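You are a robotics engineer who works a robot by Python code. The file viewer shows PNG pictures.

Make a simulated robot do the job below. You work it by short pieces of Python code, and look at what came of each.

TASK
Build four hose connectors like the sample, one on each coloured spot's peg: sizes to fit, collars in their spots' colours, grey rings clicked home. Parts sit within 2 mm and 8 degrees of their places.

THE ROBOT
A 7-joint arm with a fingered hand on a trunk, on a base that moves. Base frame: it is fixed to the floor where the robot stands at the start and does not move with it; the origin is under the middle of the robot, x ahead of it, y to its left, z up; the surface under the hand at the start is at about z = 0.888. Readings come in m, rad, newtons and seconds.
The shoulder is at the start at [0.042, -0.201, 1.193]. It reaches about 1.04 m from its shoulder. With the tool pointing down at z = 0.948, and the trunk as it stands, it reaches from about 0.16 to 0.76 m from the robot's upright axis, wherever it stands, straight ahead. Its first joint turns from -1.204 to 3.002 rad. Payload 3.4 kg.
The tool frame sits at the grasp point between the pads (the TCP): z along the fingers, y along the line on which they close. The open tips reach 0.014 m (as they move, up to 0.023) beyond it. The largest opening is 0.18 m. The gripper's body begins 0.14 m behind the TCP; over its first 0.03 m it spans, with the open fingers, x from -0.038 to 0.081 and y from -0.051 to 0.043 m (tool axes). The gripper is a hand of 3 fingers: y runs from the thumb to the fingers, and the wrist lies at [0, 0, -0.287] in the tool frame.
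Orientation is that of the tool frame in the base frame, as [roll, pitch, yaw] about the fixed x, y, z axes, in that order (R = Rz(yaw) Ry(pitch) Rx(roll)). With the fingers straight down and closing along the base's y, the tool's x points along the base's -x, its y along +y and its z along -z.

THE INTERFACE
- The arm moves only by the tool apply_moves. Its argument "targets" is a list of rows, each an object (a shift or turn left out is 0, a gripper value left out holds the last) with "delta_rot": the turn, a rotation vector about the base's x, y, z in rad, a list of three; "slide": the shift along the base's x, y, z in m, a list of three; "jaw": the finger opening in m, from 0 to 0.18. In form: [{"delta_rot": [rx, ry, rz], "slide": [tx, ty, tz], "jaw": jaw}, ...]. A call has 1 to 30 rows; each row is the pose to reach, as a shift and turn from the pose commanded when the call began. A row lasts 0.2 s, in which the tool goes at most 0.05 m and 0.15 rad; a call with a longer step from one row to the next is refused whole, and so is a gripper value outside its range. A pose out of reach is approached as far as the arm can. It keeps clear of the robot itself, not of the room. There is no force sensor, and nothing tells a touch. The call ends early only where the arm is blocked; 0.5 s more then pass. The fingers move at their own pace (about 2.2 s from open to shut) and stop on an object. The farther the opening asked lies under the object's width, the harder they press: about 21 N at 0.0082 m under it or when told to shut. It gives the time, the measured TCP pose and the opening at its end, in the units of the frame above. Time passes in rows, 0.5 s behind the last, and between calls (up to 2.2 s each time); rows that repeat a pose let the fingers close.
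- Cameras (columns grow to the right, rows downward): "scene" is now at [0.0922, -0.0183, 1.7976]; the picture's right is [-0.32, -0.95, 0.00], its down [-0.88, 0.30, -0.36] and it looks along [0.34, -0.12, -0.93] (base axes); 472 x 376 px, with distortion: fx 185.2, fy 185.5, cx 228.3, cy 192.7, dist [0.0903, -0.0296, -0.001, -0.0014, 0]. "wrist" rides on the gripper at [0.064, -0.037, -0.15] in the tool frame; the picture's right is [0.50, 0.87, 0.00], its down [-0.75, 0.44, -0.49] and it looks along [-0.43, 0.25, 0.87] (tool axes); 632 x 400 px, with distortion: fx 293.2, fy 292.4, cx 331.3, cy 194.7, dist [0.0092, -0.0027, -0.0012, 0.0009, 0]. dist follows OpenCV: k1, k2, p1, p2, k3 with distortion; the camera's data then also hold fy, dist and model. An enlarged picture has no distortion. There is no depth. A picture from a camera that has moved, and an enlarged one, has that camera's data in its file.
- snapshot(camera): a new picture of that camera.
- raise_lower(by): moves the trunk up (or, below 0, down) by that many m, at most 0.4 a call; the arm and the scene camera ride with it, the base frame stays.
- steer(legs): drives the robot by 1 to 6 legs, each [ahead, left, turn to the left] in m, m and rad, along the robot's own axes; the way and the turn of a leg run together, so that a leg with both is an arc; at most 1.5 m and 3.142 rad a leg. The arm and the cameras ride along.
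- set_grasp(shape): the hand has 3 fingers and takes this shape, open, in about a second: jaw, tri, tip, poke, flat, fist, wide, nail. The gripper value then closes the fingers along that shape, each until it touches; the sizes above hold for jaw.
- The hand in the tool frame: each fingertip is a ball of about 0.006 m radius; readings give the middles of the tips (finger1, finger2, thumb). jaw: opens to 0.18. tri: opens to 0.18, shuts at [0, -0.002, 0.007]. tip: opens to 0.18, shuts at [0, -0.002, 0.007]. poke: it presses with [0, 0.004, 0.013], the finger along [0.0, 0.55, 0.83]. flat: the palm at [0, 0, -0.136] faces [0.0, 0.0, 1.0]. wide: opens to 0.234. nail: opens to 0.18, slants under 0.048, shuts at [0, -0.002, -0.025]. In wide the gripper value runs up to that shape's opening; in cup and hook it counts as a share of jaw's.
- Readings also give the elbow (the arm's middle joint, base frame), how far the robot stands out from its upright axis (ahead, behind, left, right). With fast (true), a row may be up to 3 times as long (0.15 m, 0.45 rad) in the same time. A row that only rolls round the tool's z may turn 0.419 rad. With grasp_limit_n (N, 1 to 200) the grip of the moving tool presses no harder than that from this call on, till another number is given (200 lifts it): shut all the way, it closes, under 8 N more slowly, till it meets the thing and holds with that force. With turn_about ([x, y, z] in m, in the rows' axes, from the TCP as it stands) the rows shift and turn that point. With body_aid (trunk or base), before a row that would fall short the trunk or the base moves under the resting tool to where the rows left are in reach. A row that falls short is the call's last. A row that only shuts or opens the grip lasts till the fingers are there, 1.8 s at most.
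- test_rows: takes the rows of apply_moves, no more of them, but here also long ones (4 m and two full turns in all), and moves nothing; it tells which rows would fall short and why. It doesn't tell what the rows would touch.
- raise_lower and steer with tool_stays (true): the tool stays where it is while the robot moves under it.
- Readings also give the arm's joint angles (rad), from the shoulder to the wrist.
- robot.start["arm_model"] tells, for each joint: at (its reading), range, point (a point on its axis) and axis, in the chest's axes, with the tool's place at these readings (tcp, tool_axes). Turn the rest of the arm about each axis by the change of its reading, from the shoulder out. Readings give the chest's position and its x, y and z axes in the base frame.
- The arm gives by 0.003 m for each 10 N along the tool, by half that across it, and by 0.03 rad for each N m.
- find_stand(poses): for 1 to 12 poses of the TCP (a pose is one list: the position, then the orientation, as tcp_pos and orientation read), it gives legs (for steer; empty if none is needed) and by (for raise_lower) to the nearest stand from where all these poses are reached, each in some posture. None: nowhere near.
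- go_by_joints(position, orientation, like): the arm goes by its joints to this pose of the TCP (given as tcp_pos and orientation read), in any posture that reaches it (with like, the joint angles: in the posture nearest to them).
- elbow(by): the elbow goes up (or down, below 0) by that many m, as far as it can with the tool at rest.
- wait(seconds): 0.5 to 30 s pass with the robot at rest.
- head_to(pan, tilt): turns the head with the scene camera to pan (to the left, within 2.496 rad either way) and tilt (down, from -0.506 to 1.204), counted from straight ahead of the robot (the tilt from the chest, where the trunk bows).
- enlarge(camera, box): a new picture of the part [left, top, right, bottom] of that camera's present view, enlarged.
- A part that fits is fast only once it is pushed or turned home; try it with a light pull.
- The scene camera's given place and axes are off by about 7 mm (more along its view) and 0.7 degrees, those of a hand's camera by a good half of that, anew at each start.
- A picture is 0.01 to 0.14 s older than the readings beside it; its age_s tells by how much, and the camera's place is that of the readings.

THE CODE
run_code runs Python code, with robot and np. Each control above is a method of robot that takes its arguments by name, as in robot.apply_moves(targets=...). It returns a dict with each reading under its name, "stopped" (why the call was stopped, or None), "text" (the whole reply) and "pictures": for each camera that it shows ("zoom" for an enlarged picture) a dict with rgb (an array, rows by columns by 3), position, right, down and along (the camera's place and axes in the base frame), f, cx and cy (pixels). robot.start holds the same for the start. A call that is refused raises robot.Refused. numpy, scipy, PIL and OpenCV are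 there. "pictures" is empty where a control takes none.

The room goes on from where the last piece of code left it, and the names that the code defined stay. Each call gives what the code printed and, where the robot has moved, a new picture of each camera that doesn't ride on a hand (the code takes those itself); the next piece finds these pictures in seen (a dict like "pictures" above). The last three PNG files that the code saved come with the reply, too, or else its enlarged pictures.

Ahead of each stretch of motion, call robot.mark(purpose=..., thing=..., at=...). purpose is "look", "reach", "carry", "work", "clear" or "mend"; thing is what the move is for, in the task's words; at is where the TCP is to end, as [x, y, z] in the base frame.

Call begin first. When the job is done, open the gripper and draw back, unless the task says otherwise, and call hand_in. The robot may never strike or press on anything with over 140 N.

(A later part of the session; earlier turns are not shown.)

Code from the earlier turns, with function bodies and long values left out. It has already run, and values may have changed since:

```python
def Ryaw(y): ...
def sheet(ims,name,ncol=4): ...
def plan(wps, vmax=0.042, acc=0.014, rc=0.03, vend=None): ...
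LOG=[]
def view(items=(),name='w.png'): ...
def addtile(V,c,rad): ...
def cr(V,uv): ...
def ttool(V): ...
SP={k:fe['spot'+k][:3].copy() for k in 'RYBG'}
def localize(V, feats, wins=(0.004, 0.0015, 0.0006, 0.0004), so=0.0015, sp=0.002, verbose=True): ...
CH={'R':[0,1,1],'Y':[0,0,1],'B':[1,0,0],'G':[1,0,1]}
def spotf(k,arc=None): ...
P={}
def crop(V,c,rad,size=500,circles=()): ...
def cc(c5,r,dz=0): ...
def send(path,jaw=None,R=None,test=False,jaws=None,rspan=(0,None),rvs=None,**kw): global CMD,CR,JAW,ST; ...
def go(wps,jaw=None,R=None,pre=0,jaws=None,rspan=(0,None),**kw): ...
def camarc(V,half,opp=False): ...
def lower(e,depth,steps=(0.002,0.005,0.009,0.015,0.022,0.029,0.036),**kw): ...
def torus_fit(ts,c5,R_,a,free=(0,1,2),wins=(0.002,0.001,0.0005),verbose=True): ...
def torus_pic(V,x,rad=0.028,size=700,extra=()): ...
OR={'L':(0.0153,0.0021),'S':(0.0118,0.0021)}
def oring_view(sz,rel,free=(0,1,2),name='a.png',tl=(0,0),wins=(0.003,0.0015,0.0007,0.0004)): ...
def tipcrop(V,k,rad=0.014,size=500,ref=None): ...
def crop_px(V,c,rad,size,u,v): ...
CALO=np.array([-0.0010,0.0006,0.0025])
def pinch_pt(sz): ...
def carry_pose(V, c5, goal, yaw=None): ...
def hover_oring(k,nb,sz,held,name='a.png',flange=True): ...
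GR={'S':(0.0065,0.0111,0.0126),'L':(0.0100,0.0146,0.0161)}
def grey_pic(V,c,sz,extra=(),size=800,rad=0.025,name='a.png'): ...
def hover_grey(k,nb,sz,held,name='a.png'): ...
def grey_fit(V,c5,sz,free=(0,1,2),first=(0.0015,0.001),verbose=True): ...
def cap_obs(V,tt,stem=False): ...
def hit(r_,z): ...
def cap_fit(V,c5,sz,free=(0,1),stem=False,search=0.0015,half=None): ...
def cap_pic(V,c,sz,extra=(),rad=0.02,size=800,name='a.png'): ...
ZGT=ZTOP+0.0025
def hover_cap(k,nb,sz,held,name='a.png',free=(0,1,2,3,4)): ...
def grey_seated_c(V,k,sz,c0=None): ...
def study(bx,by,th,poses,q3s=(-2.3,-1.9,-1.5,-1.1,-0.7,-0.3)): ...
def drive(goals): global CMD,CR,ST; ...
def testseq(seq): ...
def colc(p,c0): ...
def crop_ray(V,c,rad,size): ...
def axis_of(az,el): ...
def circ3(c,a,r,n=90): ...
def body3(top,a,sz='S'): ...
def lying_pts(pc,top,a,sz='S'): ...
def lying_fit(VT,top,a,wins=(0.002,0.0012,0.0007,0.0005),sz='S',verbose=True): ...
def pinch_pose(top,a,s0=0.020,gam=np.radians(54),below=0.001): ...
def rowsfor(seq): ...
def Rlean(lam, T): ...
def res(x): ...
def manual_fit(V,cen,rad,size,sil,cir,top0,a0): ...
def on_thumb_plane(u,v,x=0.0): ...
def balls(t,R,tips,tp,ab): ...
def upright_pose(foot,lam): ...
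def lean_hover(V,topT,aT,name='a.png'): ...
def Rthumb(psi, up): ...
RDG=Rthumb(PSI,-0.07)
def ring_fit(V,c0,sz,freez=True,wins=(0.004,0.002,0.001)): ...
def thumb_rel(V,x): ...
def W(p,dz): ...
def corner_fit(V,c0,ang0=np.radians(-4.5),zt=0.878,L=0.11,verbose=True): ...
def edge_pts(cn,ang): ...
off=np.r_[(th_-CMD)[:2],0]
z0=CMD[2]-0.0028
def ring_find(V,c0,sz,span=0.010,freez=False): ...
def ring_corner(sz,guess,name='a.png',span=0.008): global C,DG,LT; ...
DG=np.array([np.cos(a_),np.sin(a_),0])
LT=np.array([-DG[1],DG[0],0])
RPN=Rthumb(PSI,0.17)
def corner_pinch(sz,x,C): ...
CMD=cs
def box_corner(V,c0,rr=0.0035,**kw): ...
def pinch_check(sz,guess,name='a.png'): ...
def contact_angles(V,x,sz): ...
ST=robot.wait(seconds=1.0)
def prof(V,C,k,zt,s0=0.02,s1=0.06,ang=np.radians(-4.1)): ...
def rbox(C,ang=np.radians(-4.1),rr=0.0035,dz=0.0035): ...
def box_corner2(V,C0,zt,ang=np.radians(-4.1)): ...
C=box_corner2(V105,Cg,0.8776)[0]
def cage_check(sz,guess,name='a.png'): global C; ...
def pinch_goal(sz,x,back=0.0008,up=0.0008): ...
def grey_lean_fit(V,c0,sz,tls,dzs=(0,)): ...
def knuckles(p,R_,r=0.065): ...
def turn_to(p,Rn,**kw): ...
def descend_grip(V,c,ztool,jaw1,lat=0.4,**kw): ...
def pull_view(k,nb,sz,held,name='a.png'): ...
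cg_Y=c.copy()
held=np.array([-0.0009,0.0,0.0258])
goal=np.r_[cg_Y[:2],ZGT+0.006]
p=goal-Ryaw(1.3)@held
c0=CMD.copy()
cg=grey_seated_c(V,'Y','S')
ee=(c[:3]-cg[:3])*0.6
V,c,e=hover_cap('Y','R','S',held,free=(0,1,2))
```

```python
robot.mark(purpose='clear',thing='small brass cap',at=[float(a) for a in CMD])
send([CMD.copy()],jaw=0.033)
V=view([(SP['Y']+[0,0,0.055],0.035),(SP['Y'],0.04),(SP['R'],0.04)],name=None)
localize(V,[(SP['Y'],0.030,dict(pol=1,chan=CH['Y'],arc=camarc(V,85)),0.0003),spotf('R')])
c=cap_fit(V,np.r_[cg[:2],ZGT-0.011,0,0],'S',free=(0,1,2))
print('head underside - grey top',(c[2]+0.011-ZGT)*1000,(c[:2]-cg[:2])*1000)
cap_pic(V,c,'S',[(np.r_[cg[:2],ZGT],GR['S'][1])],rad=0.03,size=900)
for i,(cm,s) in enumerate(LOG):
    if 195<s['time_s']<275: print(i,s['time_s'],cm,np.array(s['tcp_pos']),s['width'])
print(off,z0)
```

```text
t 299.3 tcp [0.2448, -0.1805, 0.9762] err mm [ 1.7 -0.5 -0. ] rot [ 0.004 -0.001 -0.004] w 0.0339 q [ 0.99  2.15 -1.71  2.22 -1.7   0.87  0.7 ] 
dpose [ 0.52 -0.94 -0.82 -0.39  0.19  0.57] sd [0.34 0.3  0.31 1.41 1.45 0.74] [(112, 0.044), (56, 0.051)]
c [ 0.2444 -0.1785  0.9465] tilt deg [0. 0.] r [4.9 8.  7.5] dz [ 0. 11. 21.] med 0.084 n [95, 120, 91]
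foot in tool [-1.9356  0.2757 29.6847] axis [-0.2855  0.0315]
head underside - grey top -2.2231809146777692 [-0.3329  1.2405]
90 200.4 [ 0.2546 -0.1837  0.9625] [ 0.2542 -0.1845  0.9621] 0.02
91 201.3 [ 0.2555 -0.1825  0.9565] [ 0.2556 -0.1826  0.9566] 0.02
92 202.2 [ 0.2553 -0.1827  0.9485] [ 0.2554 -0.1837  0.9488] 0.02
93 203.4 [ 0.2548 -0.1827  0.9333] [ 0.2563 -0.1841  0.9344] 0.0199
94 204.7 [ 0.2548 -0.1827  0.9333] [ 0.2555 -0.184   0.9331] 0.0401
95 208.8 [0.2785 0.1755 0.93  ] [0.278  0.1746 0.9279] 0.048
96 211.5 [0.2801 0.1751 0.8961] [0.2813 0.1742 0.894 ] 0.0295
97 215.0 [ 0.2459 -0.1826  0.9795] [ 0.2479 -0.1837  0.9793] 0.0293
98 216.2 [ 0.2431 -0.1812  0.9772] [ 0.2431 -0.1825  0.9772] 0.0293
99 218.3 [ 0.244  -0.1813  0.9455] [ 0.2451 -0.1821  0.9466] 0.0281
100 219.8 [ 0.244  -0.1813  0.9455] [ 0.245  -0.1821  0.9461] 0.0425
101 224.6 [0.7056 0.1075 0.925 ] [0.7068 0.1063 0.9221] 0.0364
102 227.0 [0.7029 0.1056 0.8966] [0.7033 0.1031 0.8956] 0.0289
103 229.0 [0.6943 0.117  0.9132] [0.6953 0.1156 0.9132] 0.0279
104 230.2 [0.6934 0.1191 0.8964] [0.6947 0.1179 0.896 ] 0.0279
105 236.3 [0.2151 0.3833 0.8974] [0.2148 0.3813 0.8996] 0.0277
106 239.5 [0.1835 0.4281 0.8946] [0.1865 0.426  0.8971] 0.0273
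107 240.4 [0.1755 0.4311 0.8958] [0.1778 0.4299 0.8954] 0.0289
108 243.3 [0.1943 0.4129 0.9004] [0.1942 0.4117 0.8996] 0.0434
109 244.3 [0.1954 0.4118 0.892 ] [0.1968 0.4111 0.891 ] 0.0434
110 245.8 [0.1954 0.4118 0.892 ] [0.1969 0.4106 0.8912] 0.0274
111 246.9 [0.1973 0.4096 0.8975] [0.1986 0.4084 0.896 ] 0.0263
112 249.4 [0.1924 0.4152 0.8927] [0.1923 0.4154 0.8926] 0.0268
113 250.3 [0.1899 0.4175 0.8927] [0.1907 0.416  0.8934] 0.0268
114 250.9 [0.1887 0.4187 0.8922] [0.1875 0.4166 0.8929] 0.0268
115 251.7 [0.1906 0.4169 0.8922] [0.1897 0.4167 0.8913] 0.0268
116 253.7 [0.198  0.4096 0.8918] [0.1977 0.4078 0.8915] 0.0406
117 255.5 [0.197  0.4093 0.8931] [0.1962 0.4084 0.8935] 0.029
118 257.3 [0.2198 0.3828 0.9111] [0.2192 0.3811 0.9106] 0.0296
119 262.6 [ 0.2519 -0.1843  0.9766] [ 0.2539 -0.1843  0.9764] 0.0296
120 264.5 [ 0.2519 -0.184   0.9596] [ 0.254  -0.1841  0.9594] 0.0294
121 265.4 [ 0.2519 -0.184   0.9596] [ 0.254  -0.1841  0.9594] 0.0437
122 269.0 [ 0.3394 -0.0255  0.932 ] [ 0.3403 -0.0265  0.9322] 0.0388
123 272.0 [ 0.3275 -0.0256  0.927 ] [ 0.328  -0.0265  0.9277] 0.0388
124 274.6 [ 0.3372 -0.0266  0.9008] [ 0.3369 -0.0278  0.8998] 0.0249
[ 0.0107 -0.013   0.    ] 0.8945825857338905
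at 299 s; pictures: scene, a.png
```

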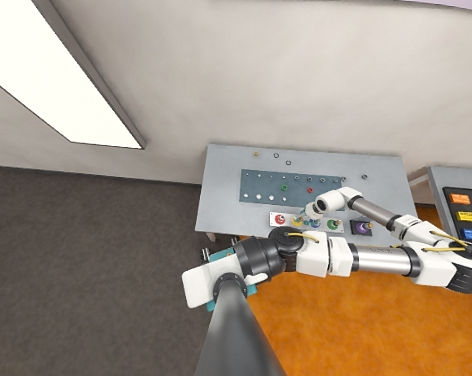

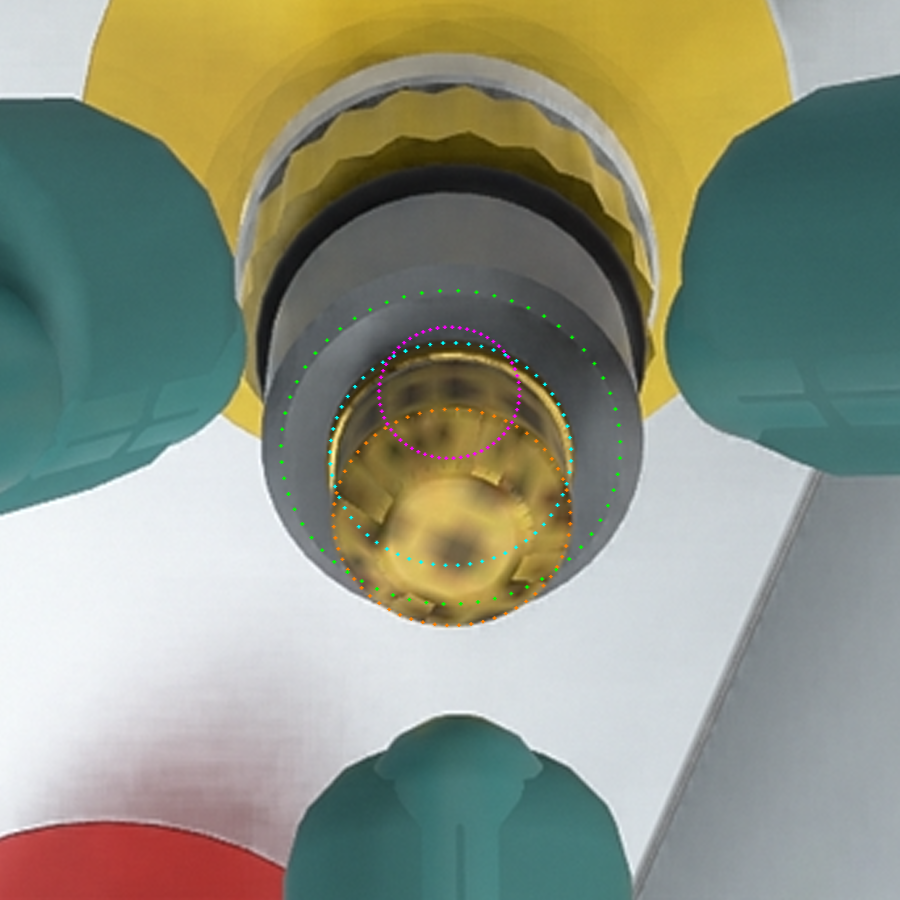

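```python
c=cap_fit(V,np.r_[cg[:2],ZGT-0.011,0,0],'S',free=(0,1)); print((c[:2]-cg[:2])*1000)
thT=np.array([0,-0.023,0.007])+CALO
o2=np.array([0.711,-0.0945,0.8801])
p=np.r_[o2[:2],0.878+0.006+0.016]-RDG@thT; print(p)
robot.mark(purpose='reach',thing='large O-ring',at=[float(a) for a in p-[0,0,0.016]])
go([CMD+[0,0,0.04],[0.33,-0.16,1.02],p+[-0.02,0,0.05],p],R=RDG,rspan=(3,-2))
V=view([(o2,0.035)],name='w.png'); x=ring_find(V,o2,'L',0.006,freez=True); d=thumb_rel(V,x)
sheet([torus_pic(V,x,0.035,800)],'a.png',1); print(ST['fingertips'])
```

```text
c [ 0.2446 -0.1796  0.9487] tilt deg [0. 0.] r [4.9 8.  7.5] dz [ 0. 11. 21.] med 0.106 n [58, 117, 75]
foot in tool [-0.9898 -0.2001 27.4566] axis [-0.2855  0.0315]
[-0.1339  0.19  ]
[ 0.6962 -0.0787  0.911 ]
t 303.8 tcp [0.696, -0.0793, 0.9113] err mm [-0.2 -0.6  0.3] rot [ 0.003  0.003 -0.004] w 0.0339 q [ 1.13  0.93 -1.32  0.65 -1.58  1.34  0.9 ] 
c [ 0.7088 -0.0947  0.8802] tilt [0. 0.] R,a [15.3  2.1] med 0.054 [80, 64]
thumb - ring centre [ 1.5  1.3 20.2] clearance 15.4
[[0.0205, 0.0111, 0.0072], [-0.0191, 0.0102, 0.0066], [-0.0002, -0.0221, 0.0072]]
at 304 s; pictures: scene, w.png, a.png
```

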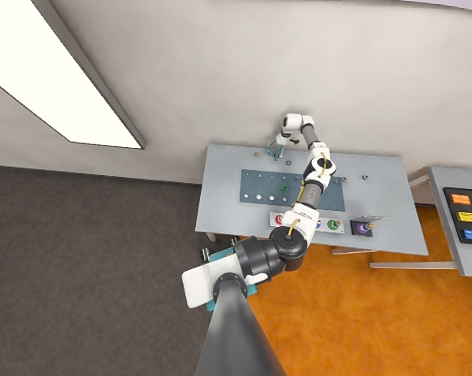

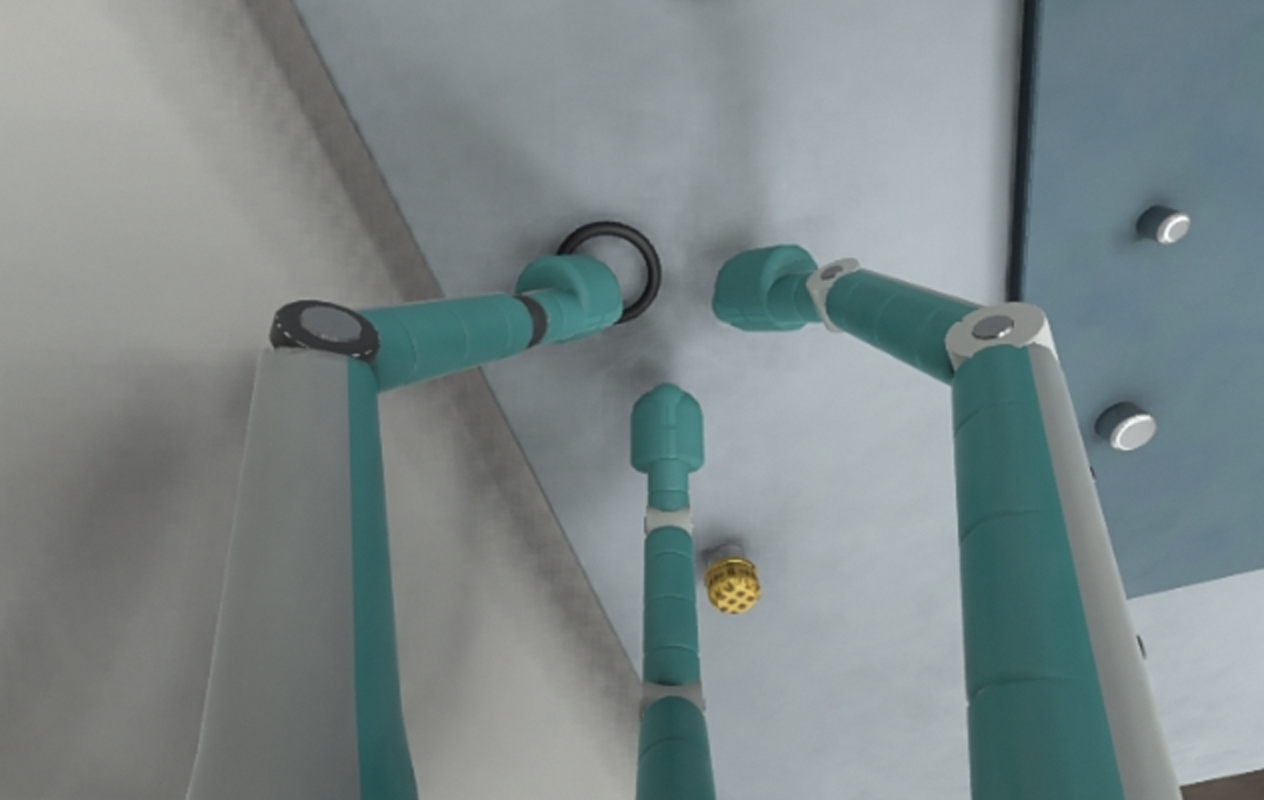

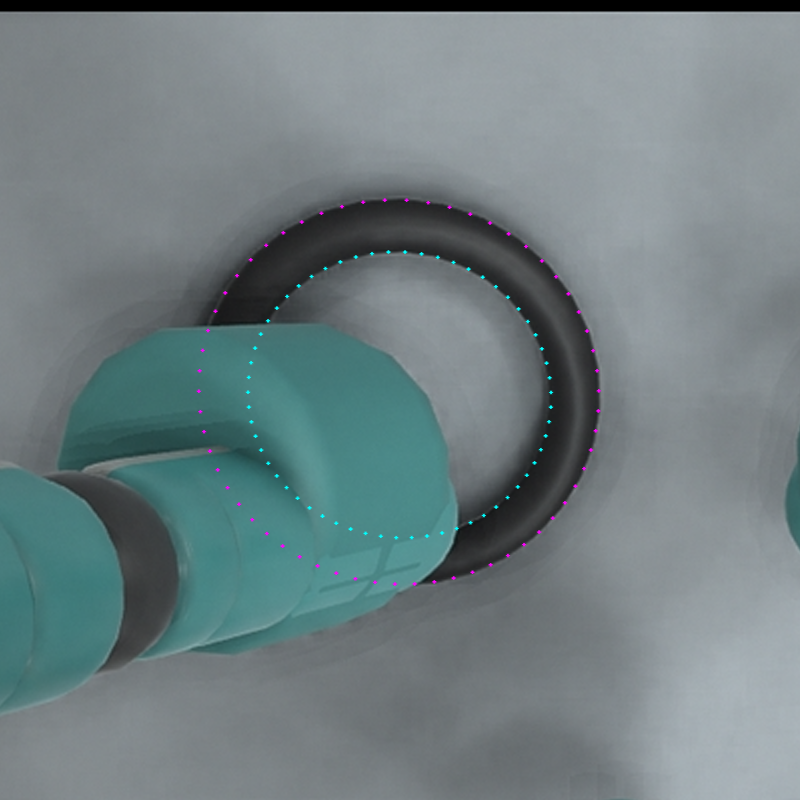

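```python
t,R=ttool(V)
off=(t+R@(np.array(ST['fingertips'][2])+CALO))-CMD; print('thumb - CMD',off)
z0=CMD[2]-(d[2]-0.0048); print(z0)
tl=addtile(V,np.array([0.71,0.046,0.89]),0.03); V2={'st':V['st'],'full':V['full'],'tiles':[tl]}
try:
    cA=cap_fit(V2,np.r_[0.7085,0.046,0.878,0,0],'L',free=(0,1),search=0.002); cap_pic(V2,cA,'L',name='b.png')
except Exception as ex: print(ex)
pth=[W(x[:2]+[-0.001,0.0015],0.006),W(x[:2]+[-0.001,0.0015],-0.0002)]
path1=plan(pth,vmax=0.012,acc=0.004)
c_=CMD.copy(); CMD=path1[-1].copy()
path2=plan([W((0.657,-0.02),-0.0002),W((0.657,0.07),-0.0002),W((0.661,0.17),-0.0002)],vmax=0.022,acc=0.004); CMD=c_
path=np.vstack([path1,path2]); print(len(path),send(path,test=True))
robot.mark(purpose='carry',thing='large O-ring (slide it to the table corner to get under it)',at=[float(a) for a in path[-1]])
send(path)
g=np.array([0.661,0.162,0.8801])
V=view([(g,0.035)],name='w.png'); x=ring_find(V,g,'L',0.008,freez=True); d=thumb_rel(V,x)
sheet([torus_pic(V,x,0.035,800)],'a.png',1); print(ST['fingertips'])
```

```text
thumb - CMD [ 0.0141 -0.0148 -0.0107]
0.8956758815345047
c [0.7098 0.0488 0.878 ] tilt deg [0. 0.] r [ 8.4 11.5 11. ] dz [ 0. 11. 21.] med 0.059 n [120, 52, 78]
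foot in tool [-92.6997  85.3792  40.3243] axis [-0.0574  4.3192]
22 every row is in reach
t 308.8 tcp [0.647, 0.183, 0.8965] err mm [ 0.1 -1.8  1. ] rot [ 0.002  0.002 -0.004] w 0.0321 q [ 1.15  0.69 -1.37  0.97 -1.72  1.33  1.47] 
c [0.6608 0.1607 0.88  ] tilt [0. 0.] R,a [15.3  2.1] med 0.057 [77, 63]
thumb - ring centre [-1.2  7.4  3.7] clearance -1.1
[[0.0205, 0.0111, 0.0072], [-0.0191, 0.0102, 0.0066], [0.0003, -0.0228, 0.0084]]
at 309 s; pictures: scene, b.png, w.png, a.png
```

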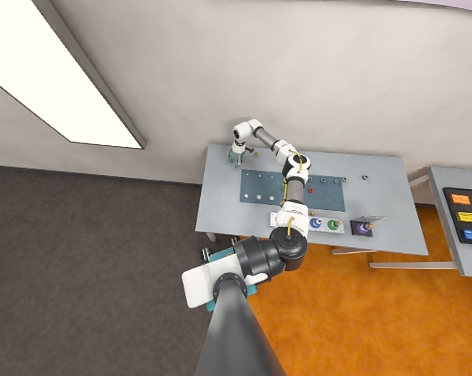

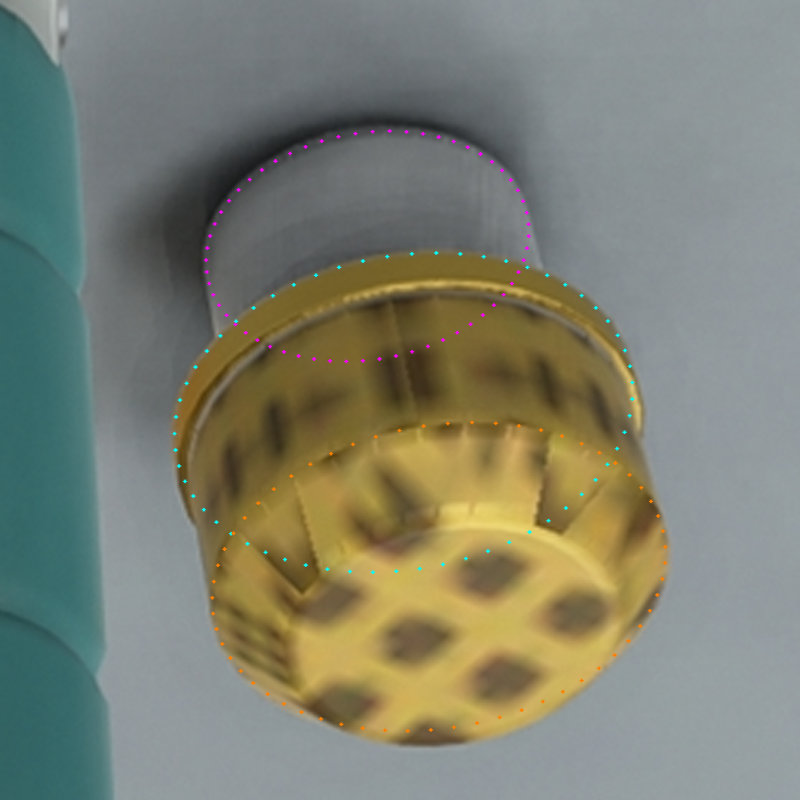

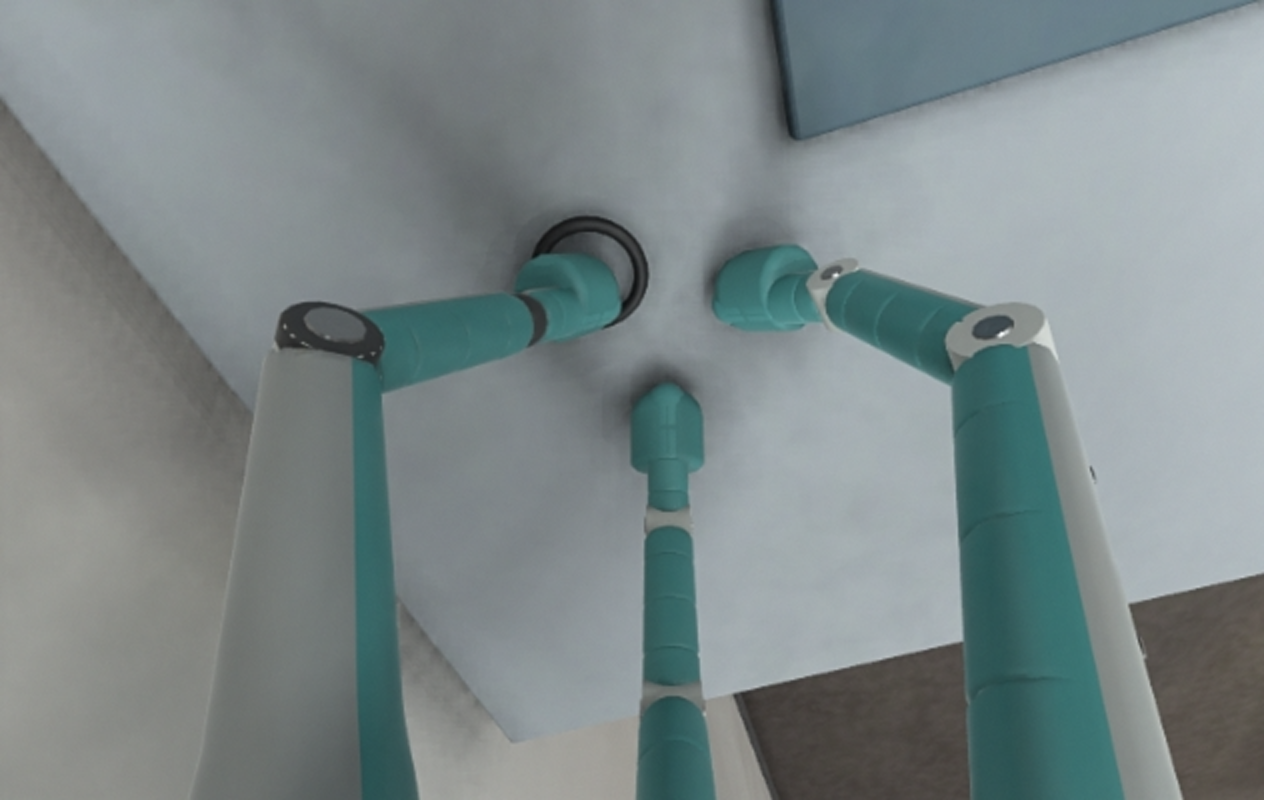

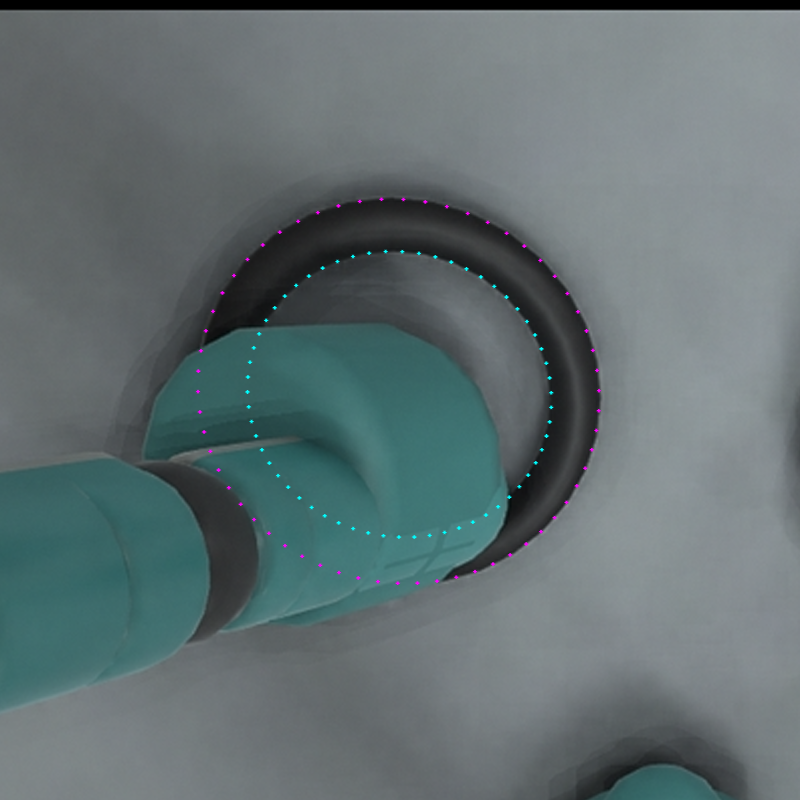

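```python
P['capA']=np.array([0.7098,0.0488,0.878])
path=plan([W((0.661,0.222),-0.0002),W(C+DG*0.12,-0.0002),W(C+DG*0.032,-0.0002)],vmax=0.024,acc=0.005,rc=0.04)
print(len(path),send(path,test=True))
send(path)
g=C+DG*0.04+[0,0,0.0021]
V=view([(g,0.035),(C+DG*0.02,0.07)],name='w.png'); x=ring_find(V,g,'L',0.008,freez=True); d=thumb_rel(V,x)
C1,n=box_corner2(V,C,x[2]-0.0021); print('corner',C1,n,'ring along',(x[:3]-C1)@DG*1000,'across',(x[:3]-C1)@LT*1000,'thumb-ring along',d@DG*1000,'across',d@LT*1000)
sheet([torus_pic(V,x,0.055,900,[rbox(C1)])],'a.png',1); print(ST['fingertips'])
```

```text
28 every row is in reach
t 314.9 tcp [0.1894, 0.4178, 0.8961] err mm [ 0.9 -1.1  0.6] rot [ 0.001  0.002 -0.004] w 0.0327 q [ 0.99  0.28 -1.57  1.91 -2.13  1.53  2.83] 
c [0.2078 0.397  0.881 ] tilt [0. 0.] R,a [15.3  2.1] med 0.036 [83, 47]
thumb - ring centre [-5.4  5.5  4.4] clearance -0.4
corner [0.1811 0.4288 0.8789] (43, 45) ring along 41.50079866802581 across -0.5722958272557873 thumb-ring along -7.724133151165791 across -0.4886091289751472
[[0.0205, 0.0111, 0.0072], [-0.0191, 0.0102, 0.0066], [0.0002, -0.0234, 0.0072]]
at 315 s; pictures: scene, w.png, a.png
```

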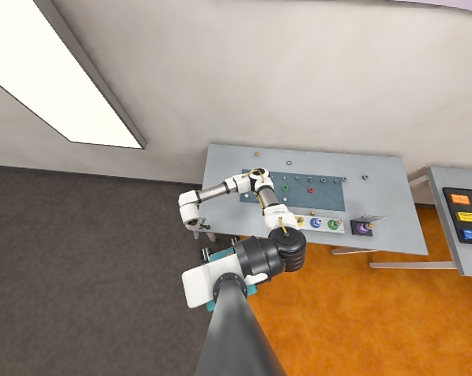

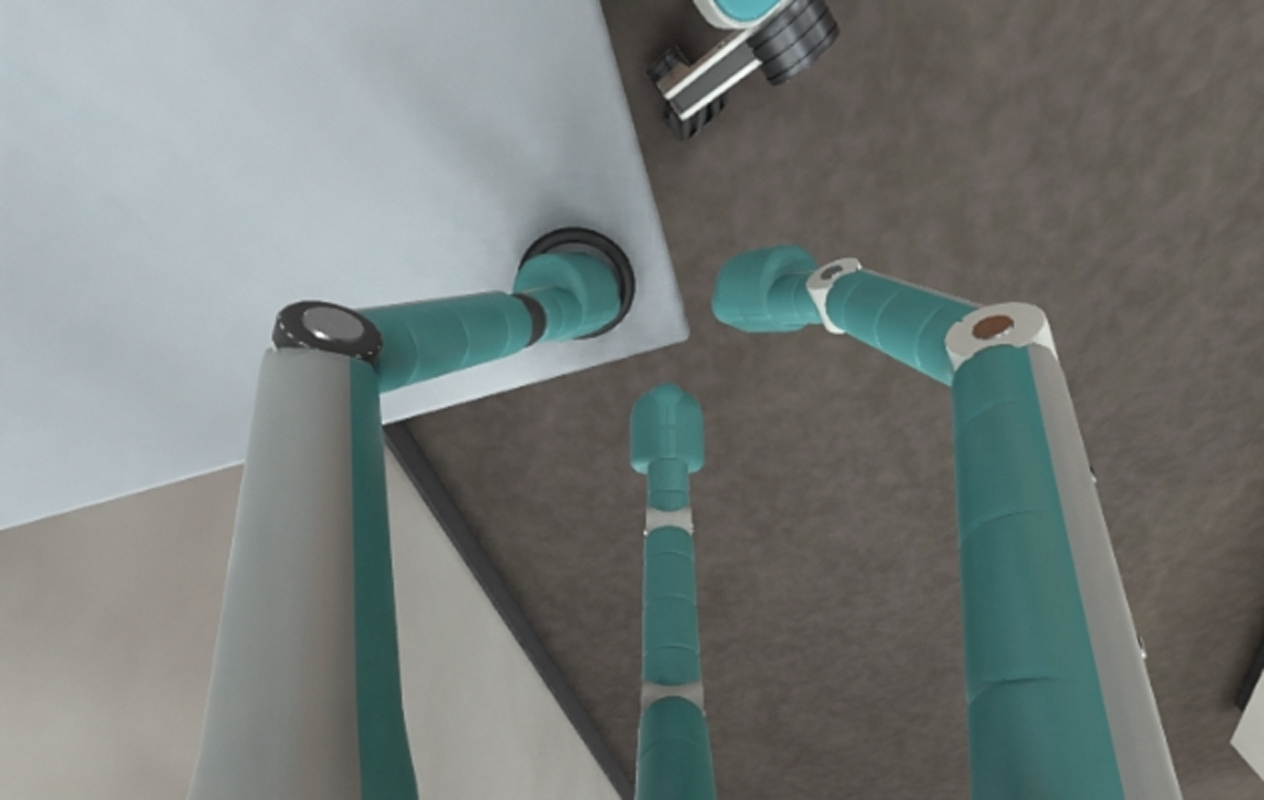

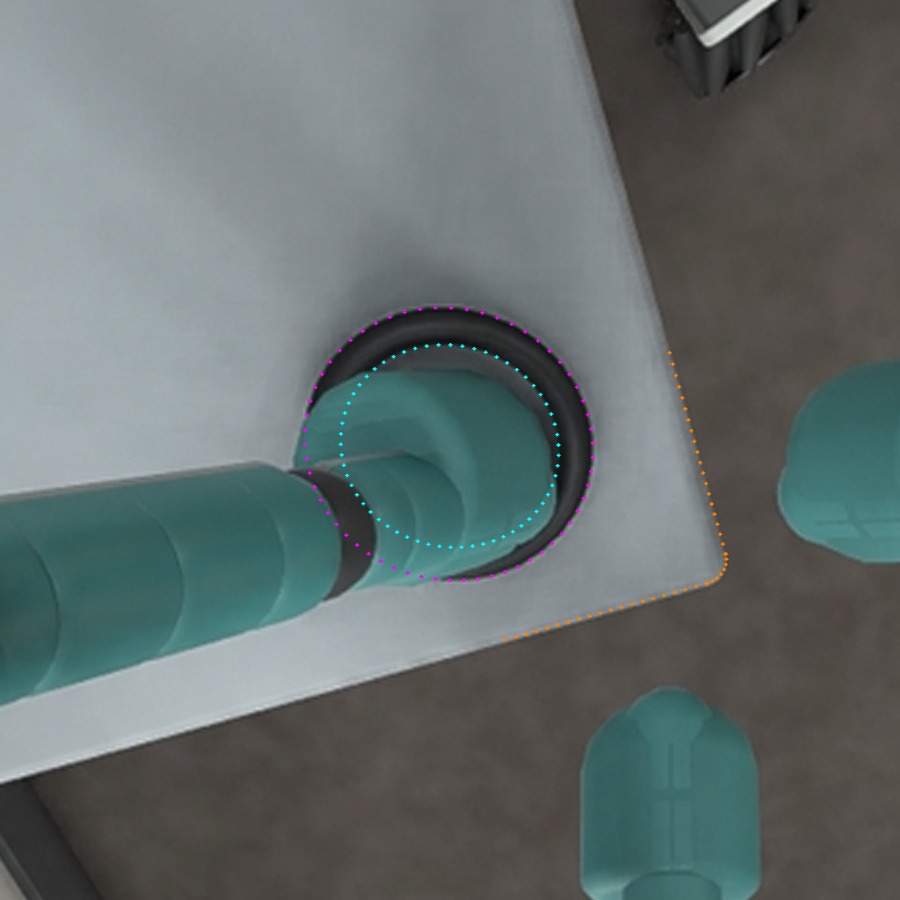

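```python
C=C1.copy(); c0=CMD.copy()
path=plan([c0-DG*0.008+LT*0.001,c0-DG*0.0228+LT*0.001],vmax=0.007,acc=0.003)
send(path)
g=C+DG*0.0185+[0,0,0.0021]
def hook_check(g):
    global C
    V=view([(g,0.035),(C+DG*0.02,0.07)],name=None); x=ring_find(V,g,'L',0.004,freez=True); d=thumb_rel(V,x)
    x5=torus_fit([V['tiles'][0]],x[:5],*OR['L'],free=(0,1,2,3,4),wins=(0.0006,0.0004))
    C,n=box_corner2(V,C,x[2]-0.0021); print('corner',C,n,'ring along',(x[:3]-C)@DG*1000,'across',(x[:3]-C)@LT*1000,'thumb-ring along',d@DG*1000,'across',d@LT*1000)
    sheet([torus_pic(V,x,0.04,900,[rbox(C)])],'a.png',1); print(ST['fingertips']); return V,x
V,x=hook_check(g)
```

```text
t 316.8 tcp [0.1753, 0.4374, 0.8963] err mm [0.9 0.6 0.8] rot [ 0.003  0.001 -0.003] w 0.0321 q [ 0.98  0.22 -1.57  1.87 -2.14  1.55  2.85] 
c [0.1937 0.4166 0.881 ] tilt [0. 0.] R,a [15.3  2.1] med 0.037 [81, 48]
thumb - ring centre [-5.2  5.3  4.4] clearance -0.4
c [0.1937 0.4166 0.881 ] tilt [0.3 0. ] R,a [15.3  2.1] med 0.039 [81, 48]
Traceback (most recent call last):
  File "code207", line 11, in <module>
    V,x=hook_check(g)
        ~~~~~~~~~~^^^
  File "code207", line 9, in hook_check
    C,n=box_corner2(V,C,x[2]-0.0021); print('corner',C,n,'ring along',(x[:3]-C)@DG*1000,'across',(x[:3]-C)@LT*1000,'thumb-ring along',d@DG*1000,'across',d@LT*1000)
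        ~~~~~~~~~~~^^^^^^^^^^^^^^^^^
  File "code171", line 5, in box_corner2
    ss,pr,m=prof(V,C1,0,zt,0.03,0.075); b=pr[:,2]; g=b[:-4]-b[4:]; d0=ss[g.argmax()+2]
                                          ~~^^^^^
IndexError: invalid index to scalar variable.
at 317 s; pictures: scene, 938_zoom.png, 939_zoom.png
```

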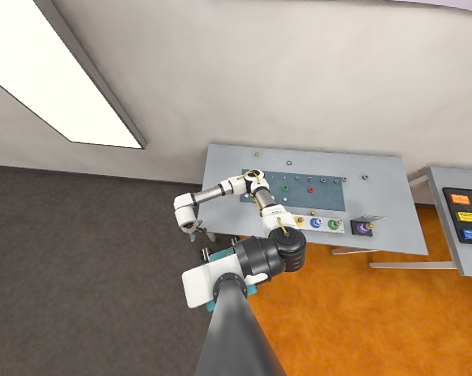

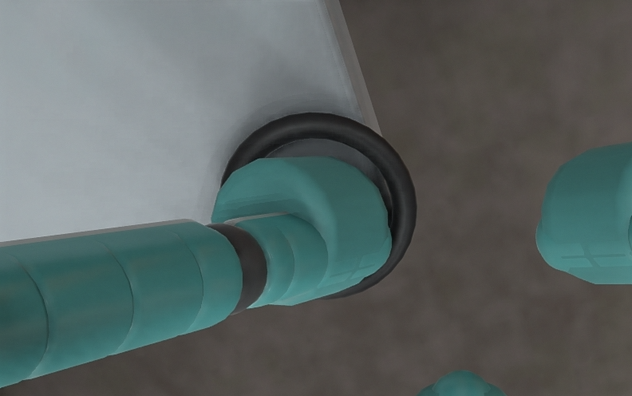

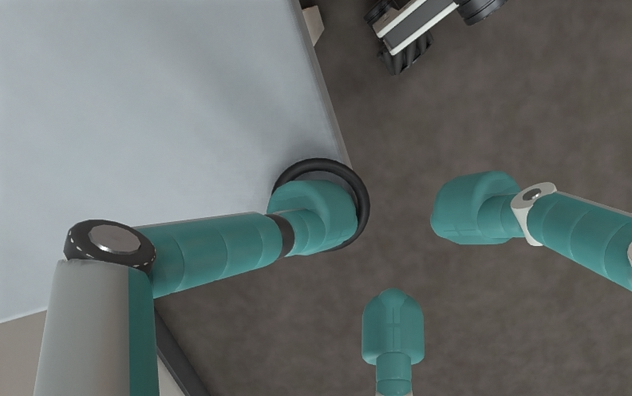

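```python
V=view([(g,0.035),(C+DG*0.02,0.07),(C+np.array([0.10,-0.007,0]),0.06)],name='w.png'); x=ring_find(V,g,'L',0.004,freez=True)
ang=np.radians(-4.1); n0=np.array([-np.sin(ang),np.cos(ang),0]); n1=np.array([-np.cos(ang),-np.sin(ang),0])
ln=[np.array([C-n1*s for s in np.linspace(0,0.2,80)]),np.array([C-n0*s for s in np.linspace(0,0.1,40)])]
sheet([crop(V,C+DG*0.02,0.07,900,ln+[cc(x[:5],0.0174)])],'a.png',1)
```

```text
c [0.1937 0.4166 0.881 ] tilt [0. 0.] R,a [15.3  2.1] med 0.037 [81, 47]
at 317 s; pictures: w.png, a.png
```

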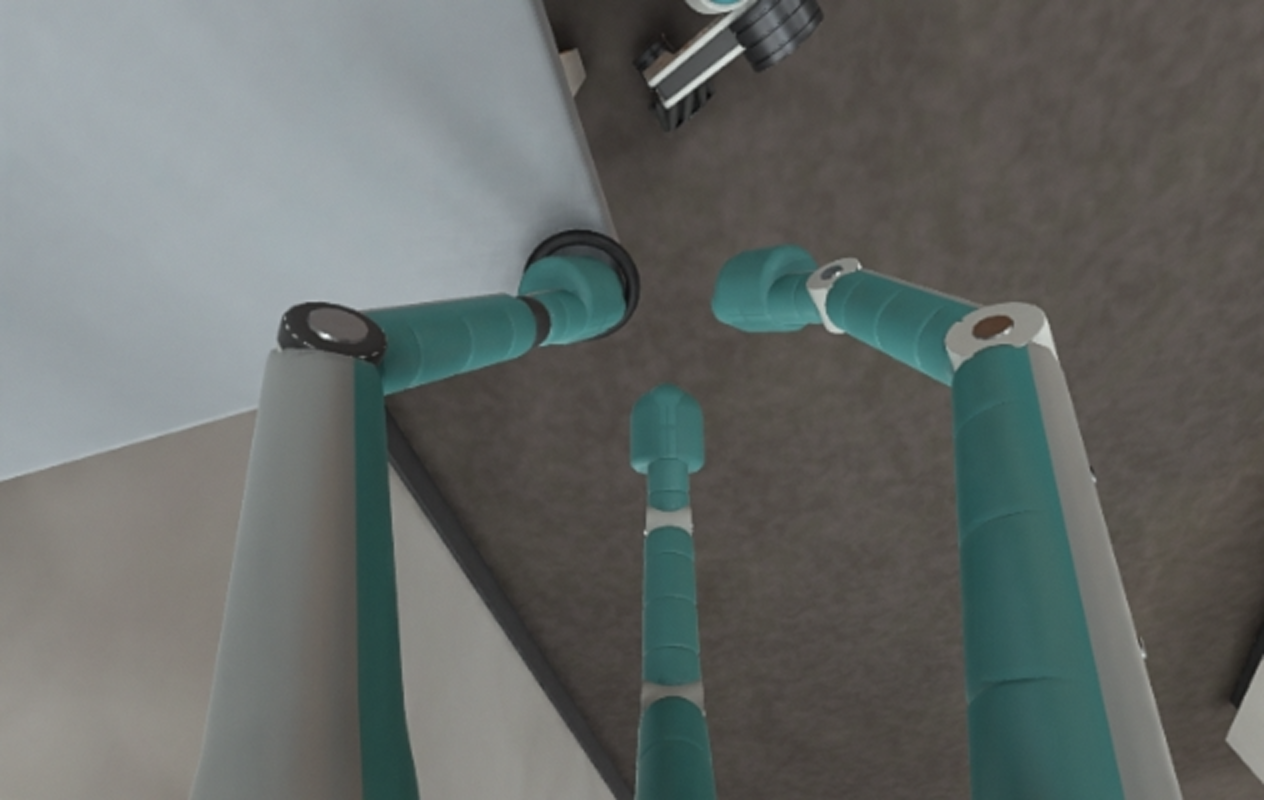

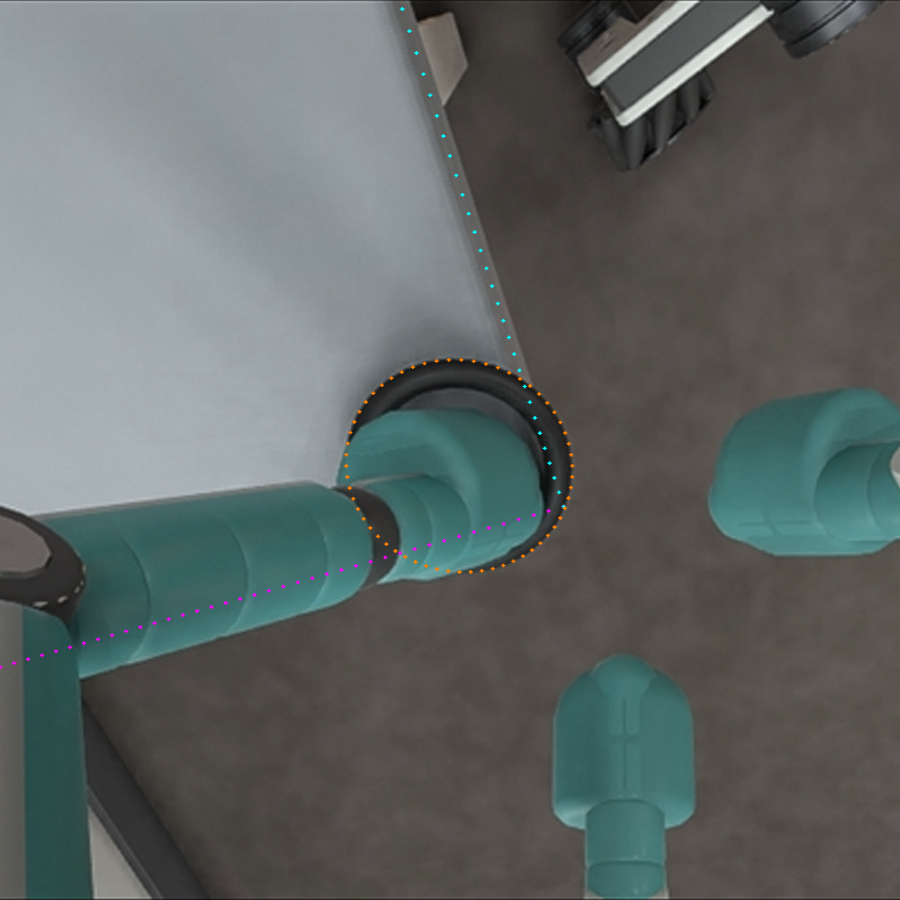

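```python
pw,pt=pinch_goal('L',x); p=pw-RPN@pt; print(p,CMD)
robot.mark(purpose='reach',thing='large O-ring',at=[float(a) for a in p])
c0=CMD.copy(); ph=p+[0,0,0.011]
path=np.array([c0+DG*0.0015+[0,0,0.002],c0+DG*0.003+[0,0,0.007],c0+DG*0.007+[0,0,0.0115],c0+(ph-c0)*[0.5,0.5,0]+[0,0,0.013],c0+(ph-c0)*[0.8,0.8,0]+[0,0,0.0115],c0+(ph-c0)*[0.96,0.96,0]+[0,0,0.0095],ph])
print(path, send(path,R=RPN,rspan=(2,None),test=True))
send(path,R=RPN,rspan=(2,None),jaws=[None,None,None]+[0.052]*4)
V,x=cage_check('L',x[:3])
```

```text
[0.2004 0.4073 0.8935] [0.1744 0.4368 0.8955]
[[0.1754 0.4357 0.8975]
 [0.1763 0.4345 0.9025]
 [0.1789 0.4315 0.907 ]
 [0.1874 0.422  0.9085]
 [0.1952 0.4132 0.907 ]
 [0.1994 0.4085 0.905 ]
 [0.2004 0.4073 0.9045]] every row is in reach
t 318.8 tcp [0.2, 0.4062, 0.9051] err mm [-0.4 -1.1  0.6] rot [ 0.006  0.003 -0.008] w 0.0519 q [ 1.05  0.13 -1.62  1.84 -2.14  1.75  2.92] 
c [0.1945 0.4159 0.879 ] tilt [0. 0.] R,a [15.3  2.1] med 0.044 [116, 117]
c [0.1945 0.4159 0.879 ] tilt [-0.  -0.1] R,a [15.3  2.1] med 0.048 [116, 116]
corner [0.1827 0.4274 0.8769] (37, 45) ring from corner: along 16.5 across 1.3
ball from ring centre: along -4.5 across -28.0 up 13.4
ball from ring centre: along -4.0 across 27.8 up 13.5
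ball from ring centre: along 43.1 across -0.9 up 21.1
at 319 s; pictures: scene, a.png
```

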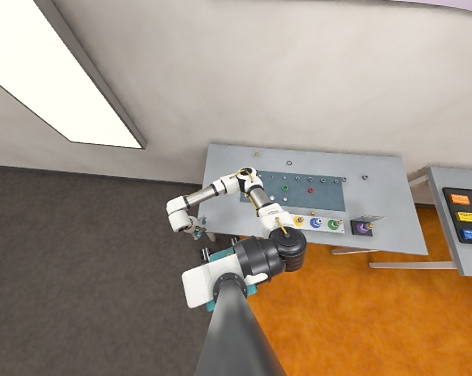

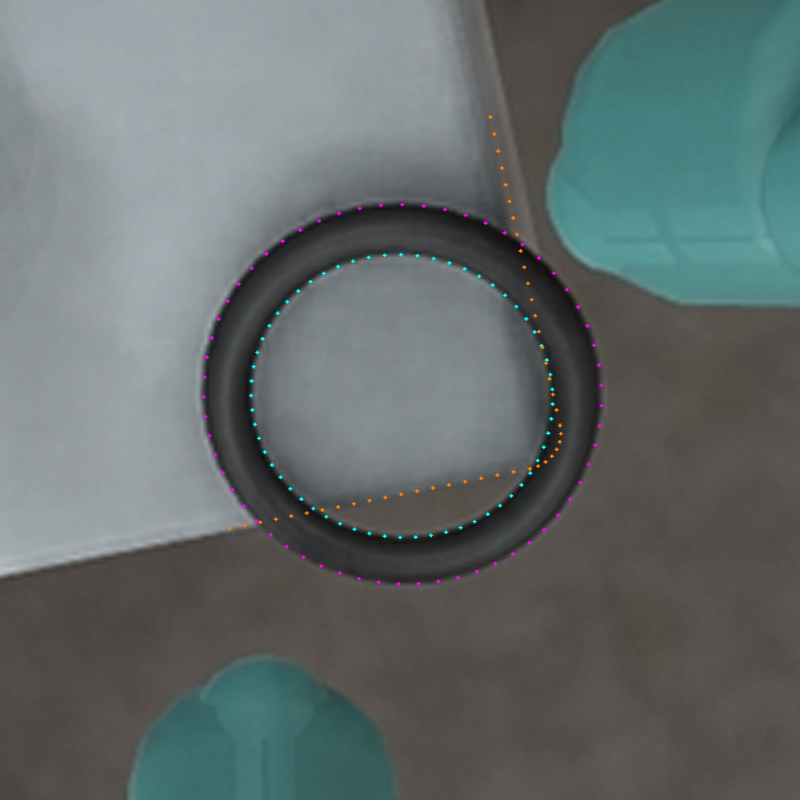

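```python
t,R=ttool(V); pw,pt=pinch_goal('L',x); dd=pw-LT*0.0003-(t+R@pt); print(dd*1000)
c0=CMD.copy()
send([c0+dd*[0.6,0.6,0.25],c0+dd*[1,1,0.6],c0+dd*[1,1,0.88],c0+dd])
V,x=cage_check('L',x[:3])
t,R=ttool(V); pw,pt=pinch_goal('L',x); dd=pw-(t+R@pt); print('left to go: along',dd@DG*1000,'across',dd@LT*1000,'up',dd[2]*1000)
```

```text
[  0.7635  -0.7184 -12.9407]
t 319.9 tcp [0.2014, 0.4057, 0.8911] err mm [ 0.2 -0.9 -0.5] rot [ 0.005  0.002 -0.008] w 0.0519 q [ 1.04  0.14 -1.65  1.82 -2.15  1.72  2.92] 
c [0.1949 0.4156 0.8813] tilt [0. 0.] R,a [15.3  2.1] med 0.055 [116, 114]
c [0.1949 0.4157 0.8812] tilt [-0.2 -0.2] R,a [15.3  2.1] med 0.057 [116, 114]
corner [0.183  0.4272 0.8792] (35, 35) ring from corner: along 16.5 across 1.4
ball from ring centre: along -3.1 across -28.1 up -0.4
ball from ring centre: along -2.5 across 27.7 up -0.3
ball from ring centre: along 44.6 across -1.1 up 7.3
left to go: along -0.4242650786918205 across 0.5198735215822924 up 0.8768309304680866
at 320 s; pictures: scene, a.png
```

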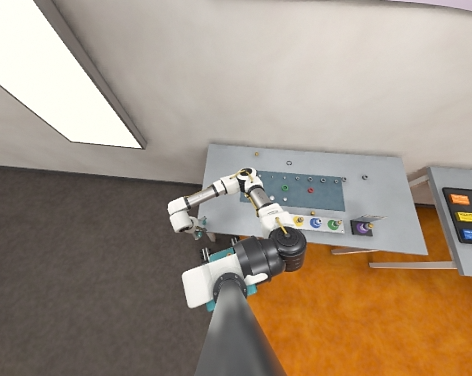

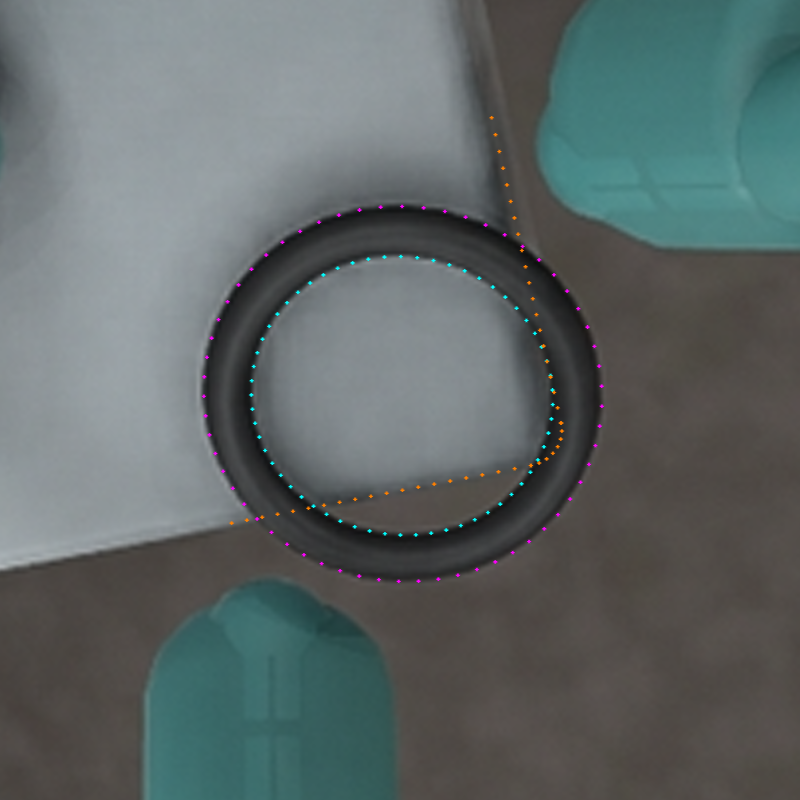

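```python
send([CMD.copy()],jaw=0.037,grasp_limit_n=7.9)
V=view([(x[:3],0.035)],name=None); x=ring_find(V,x[:3],'L',0.004,freez=True)
x=torus_fit([V['tiles'][0]],x[:5],*OR['L'],free=(0,1,2,3,4),wins=(0.0008,0.0006,0.0004))
contact_angles(V,x,'L'); sheet([torus_pic(V,x,0.035,800,[rbox(C)])],'a.png',1)
```

```text
t 321.2 tcp [0.2017, 0.4054, 0.8927] err mm [ 0.5 -1.2  1.1] rot [ 0.005  0.004 -0.009] w 0.0376 q [ 1.04  0.14 -1.65  1.82 -2.15  1.72  2.92] 
c [0.1934 0.4159 0.8797] tilt [0. 0.] R,a [15.3  2.1] med 0.051 [95, 115]
c [0.1934 0.4159 0.8798] tilt [ 1.2 -0.2] R,a [15.3  2.1] med 0.042 [95, 115]
centre in tool [-1.3 13.2 10.3] tilt in tool [ -0.8 -10.2] contacts (dist, angle y, z) [(np.float64(7.2), array([-2.9, -4.3])), (np.float64(7.9), array([1.8, 3.8]))] [[0.0221, 0.0115, 0.0072], [-0.0235, 0.0133, 0.0085], [0.0001, -0.0242, 0.0067]]
at 321 s; pictures: scene, a.png
```

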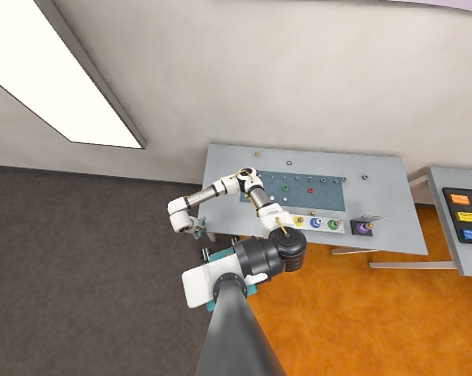

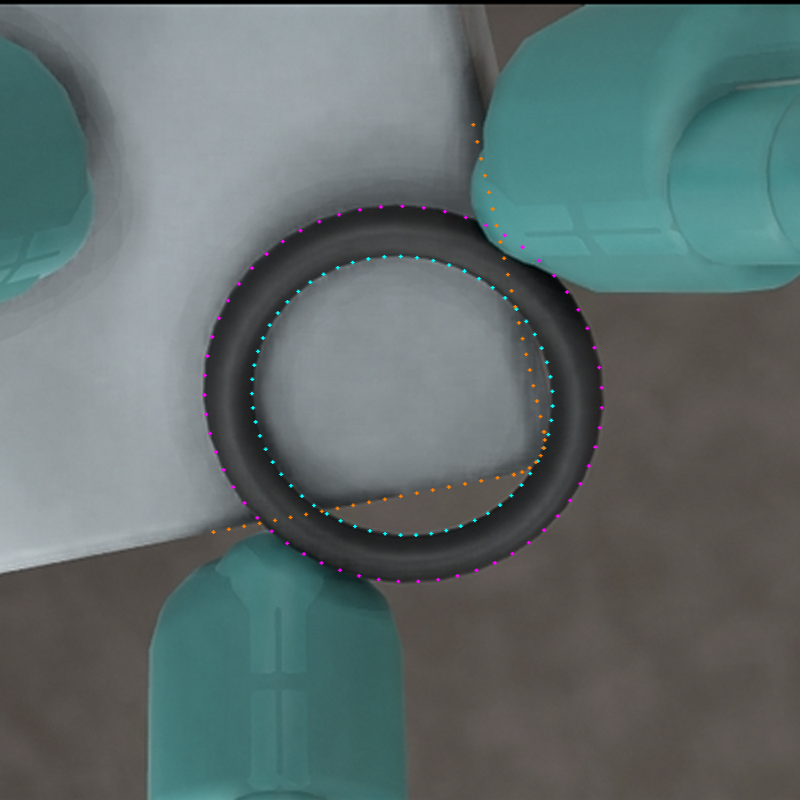

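```python
robot.mark(purpose='carry',thing='large O-ring to the blue connector',at=[float(SP['B'][0]),float(SP['B'][1]),0.96])
t,R=ttool(V); held=R.T@(x[:3]-t); c0=CMD.copy()
send([c0+[0,0,0.002],c0+[0,0,0.006]+DG*0.001,c0+[0,0,0.011]+DG*0.008,c0+[0,0,0.016]+DG*0.02,c0+[0,0,0.02]+DG*0.03,c0+[0,0,0.022]+DG*0.035])
V,x=oring_view('L',held,free=(0,1,2,3,4),wins=(0.002,0.001,0.0006,0.0004)); contact_angles(V,x,'L')
```

```text
t 323.3 tcp [0.2252, 0.3783, 0.9124] err mm [ 1.1 -1.8 -1.2] rot [ 0.006  0.003 -0.008] w 0.0373 q [ 1.08  0.23 -1.62  1.9  -2.12  1.73  2.89] 
c [0.2191 0.3883 0.9031] tilt [-0.1  0.5] R,a [15.3  2.1] med 0.053 [92, 120]
in tool [-1.1877 12.0541  9.0005] tool [0.2249 0.3795 0.9139]
centre in tool [-1.2 12.1  9. ] tilt in tool [-0.4 -8.8] contacts (dist, angle y, z) [(np.float64(7.0), array([0.7, 6.6])), (np.float64(6.9), array([2.6, 0.7]))] [[0.0221, 0.0115, 0.0072], [-0.0224, 0.0124, 0.0066], [0.0, -0.0256, 0.0068]]
at 323 s; pictures: scene, a.png
```

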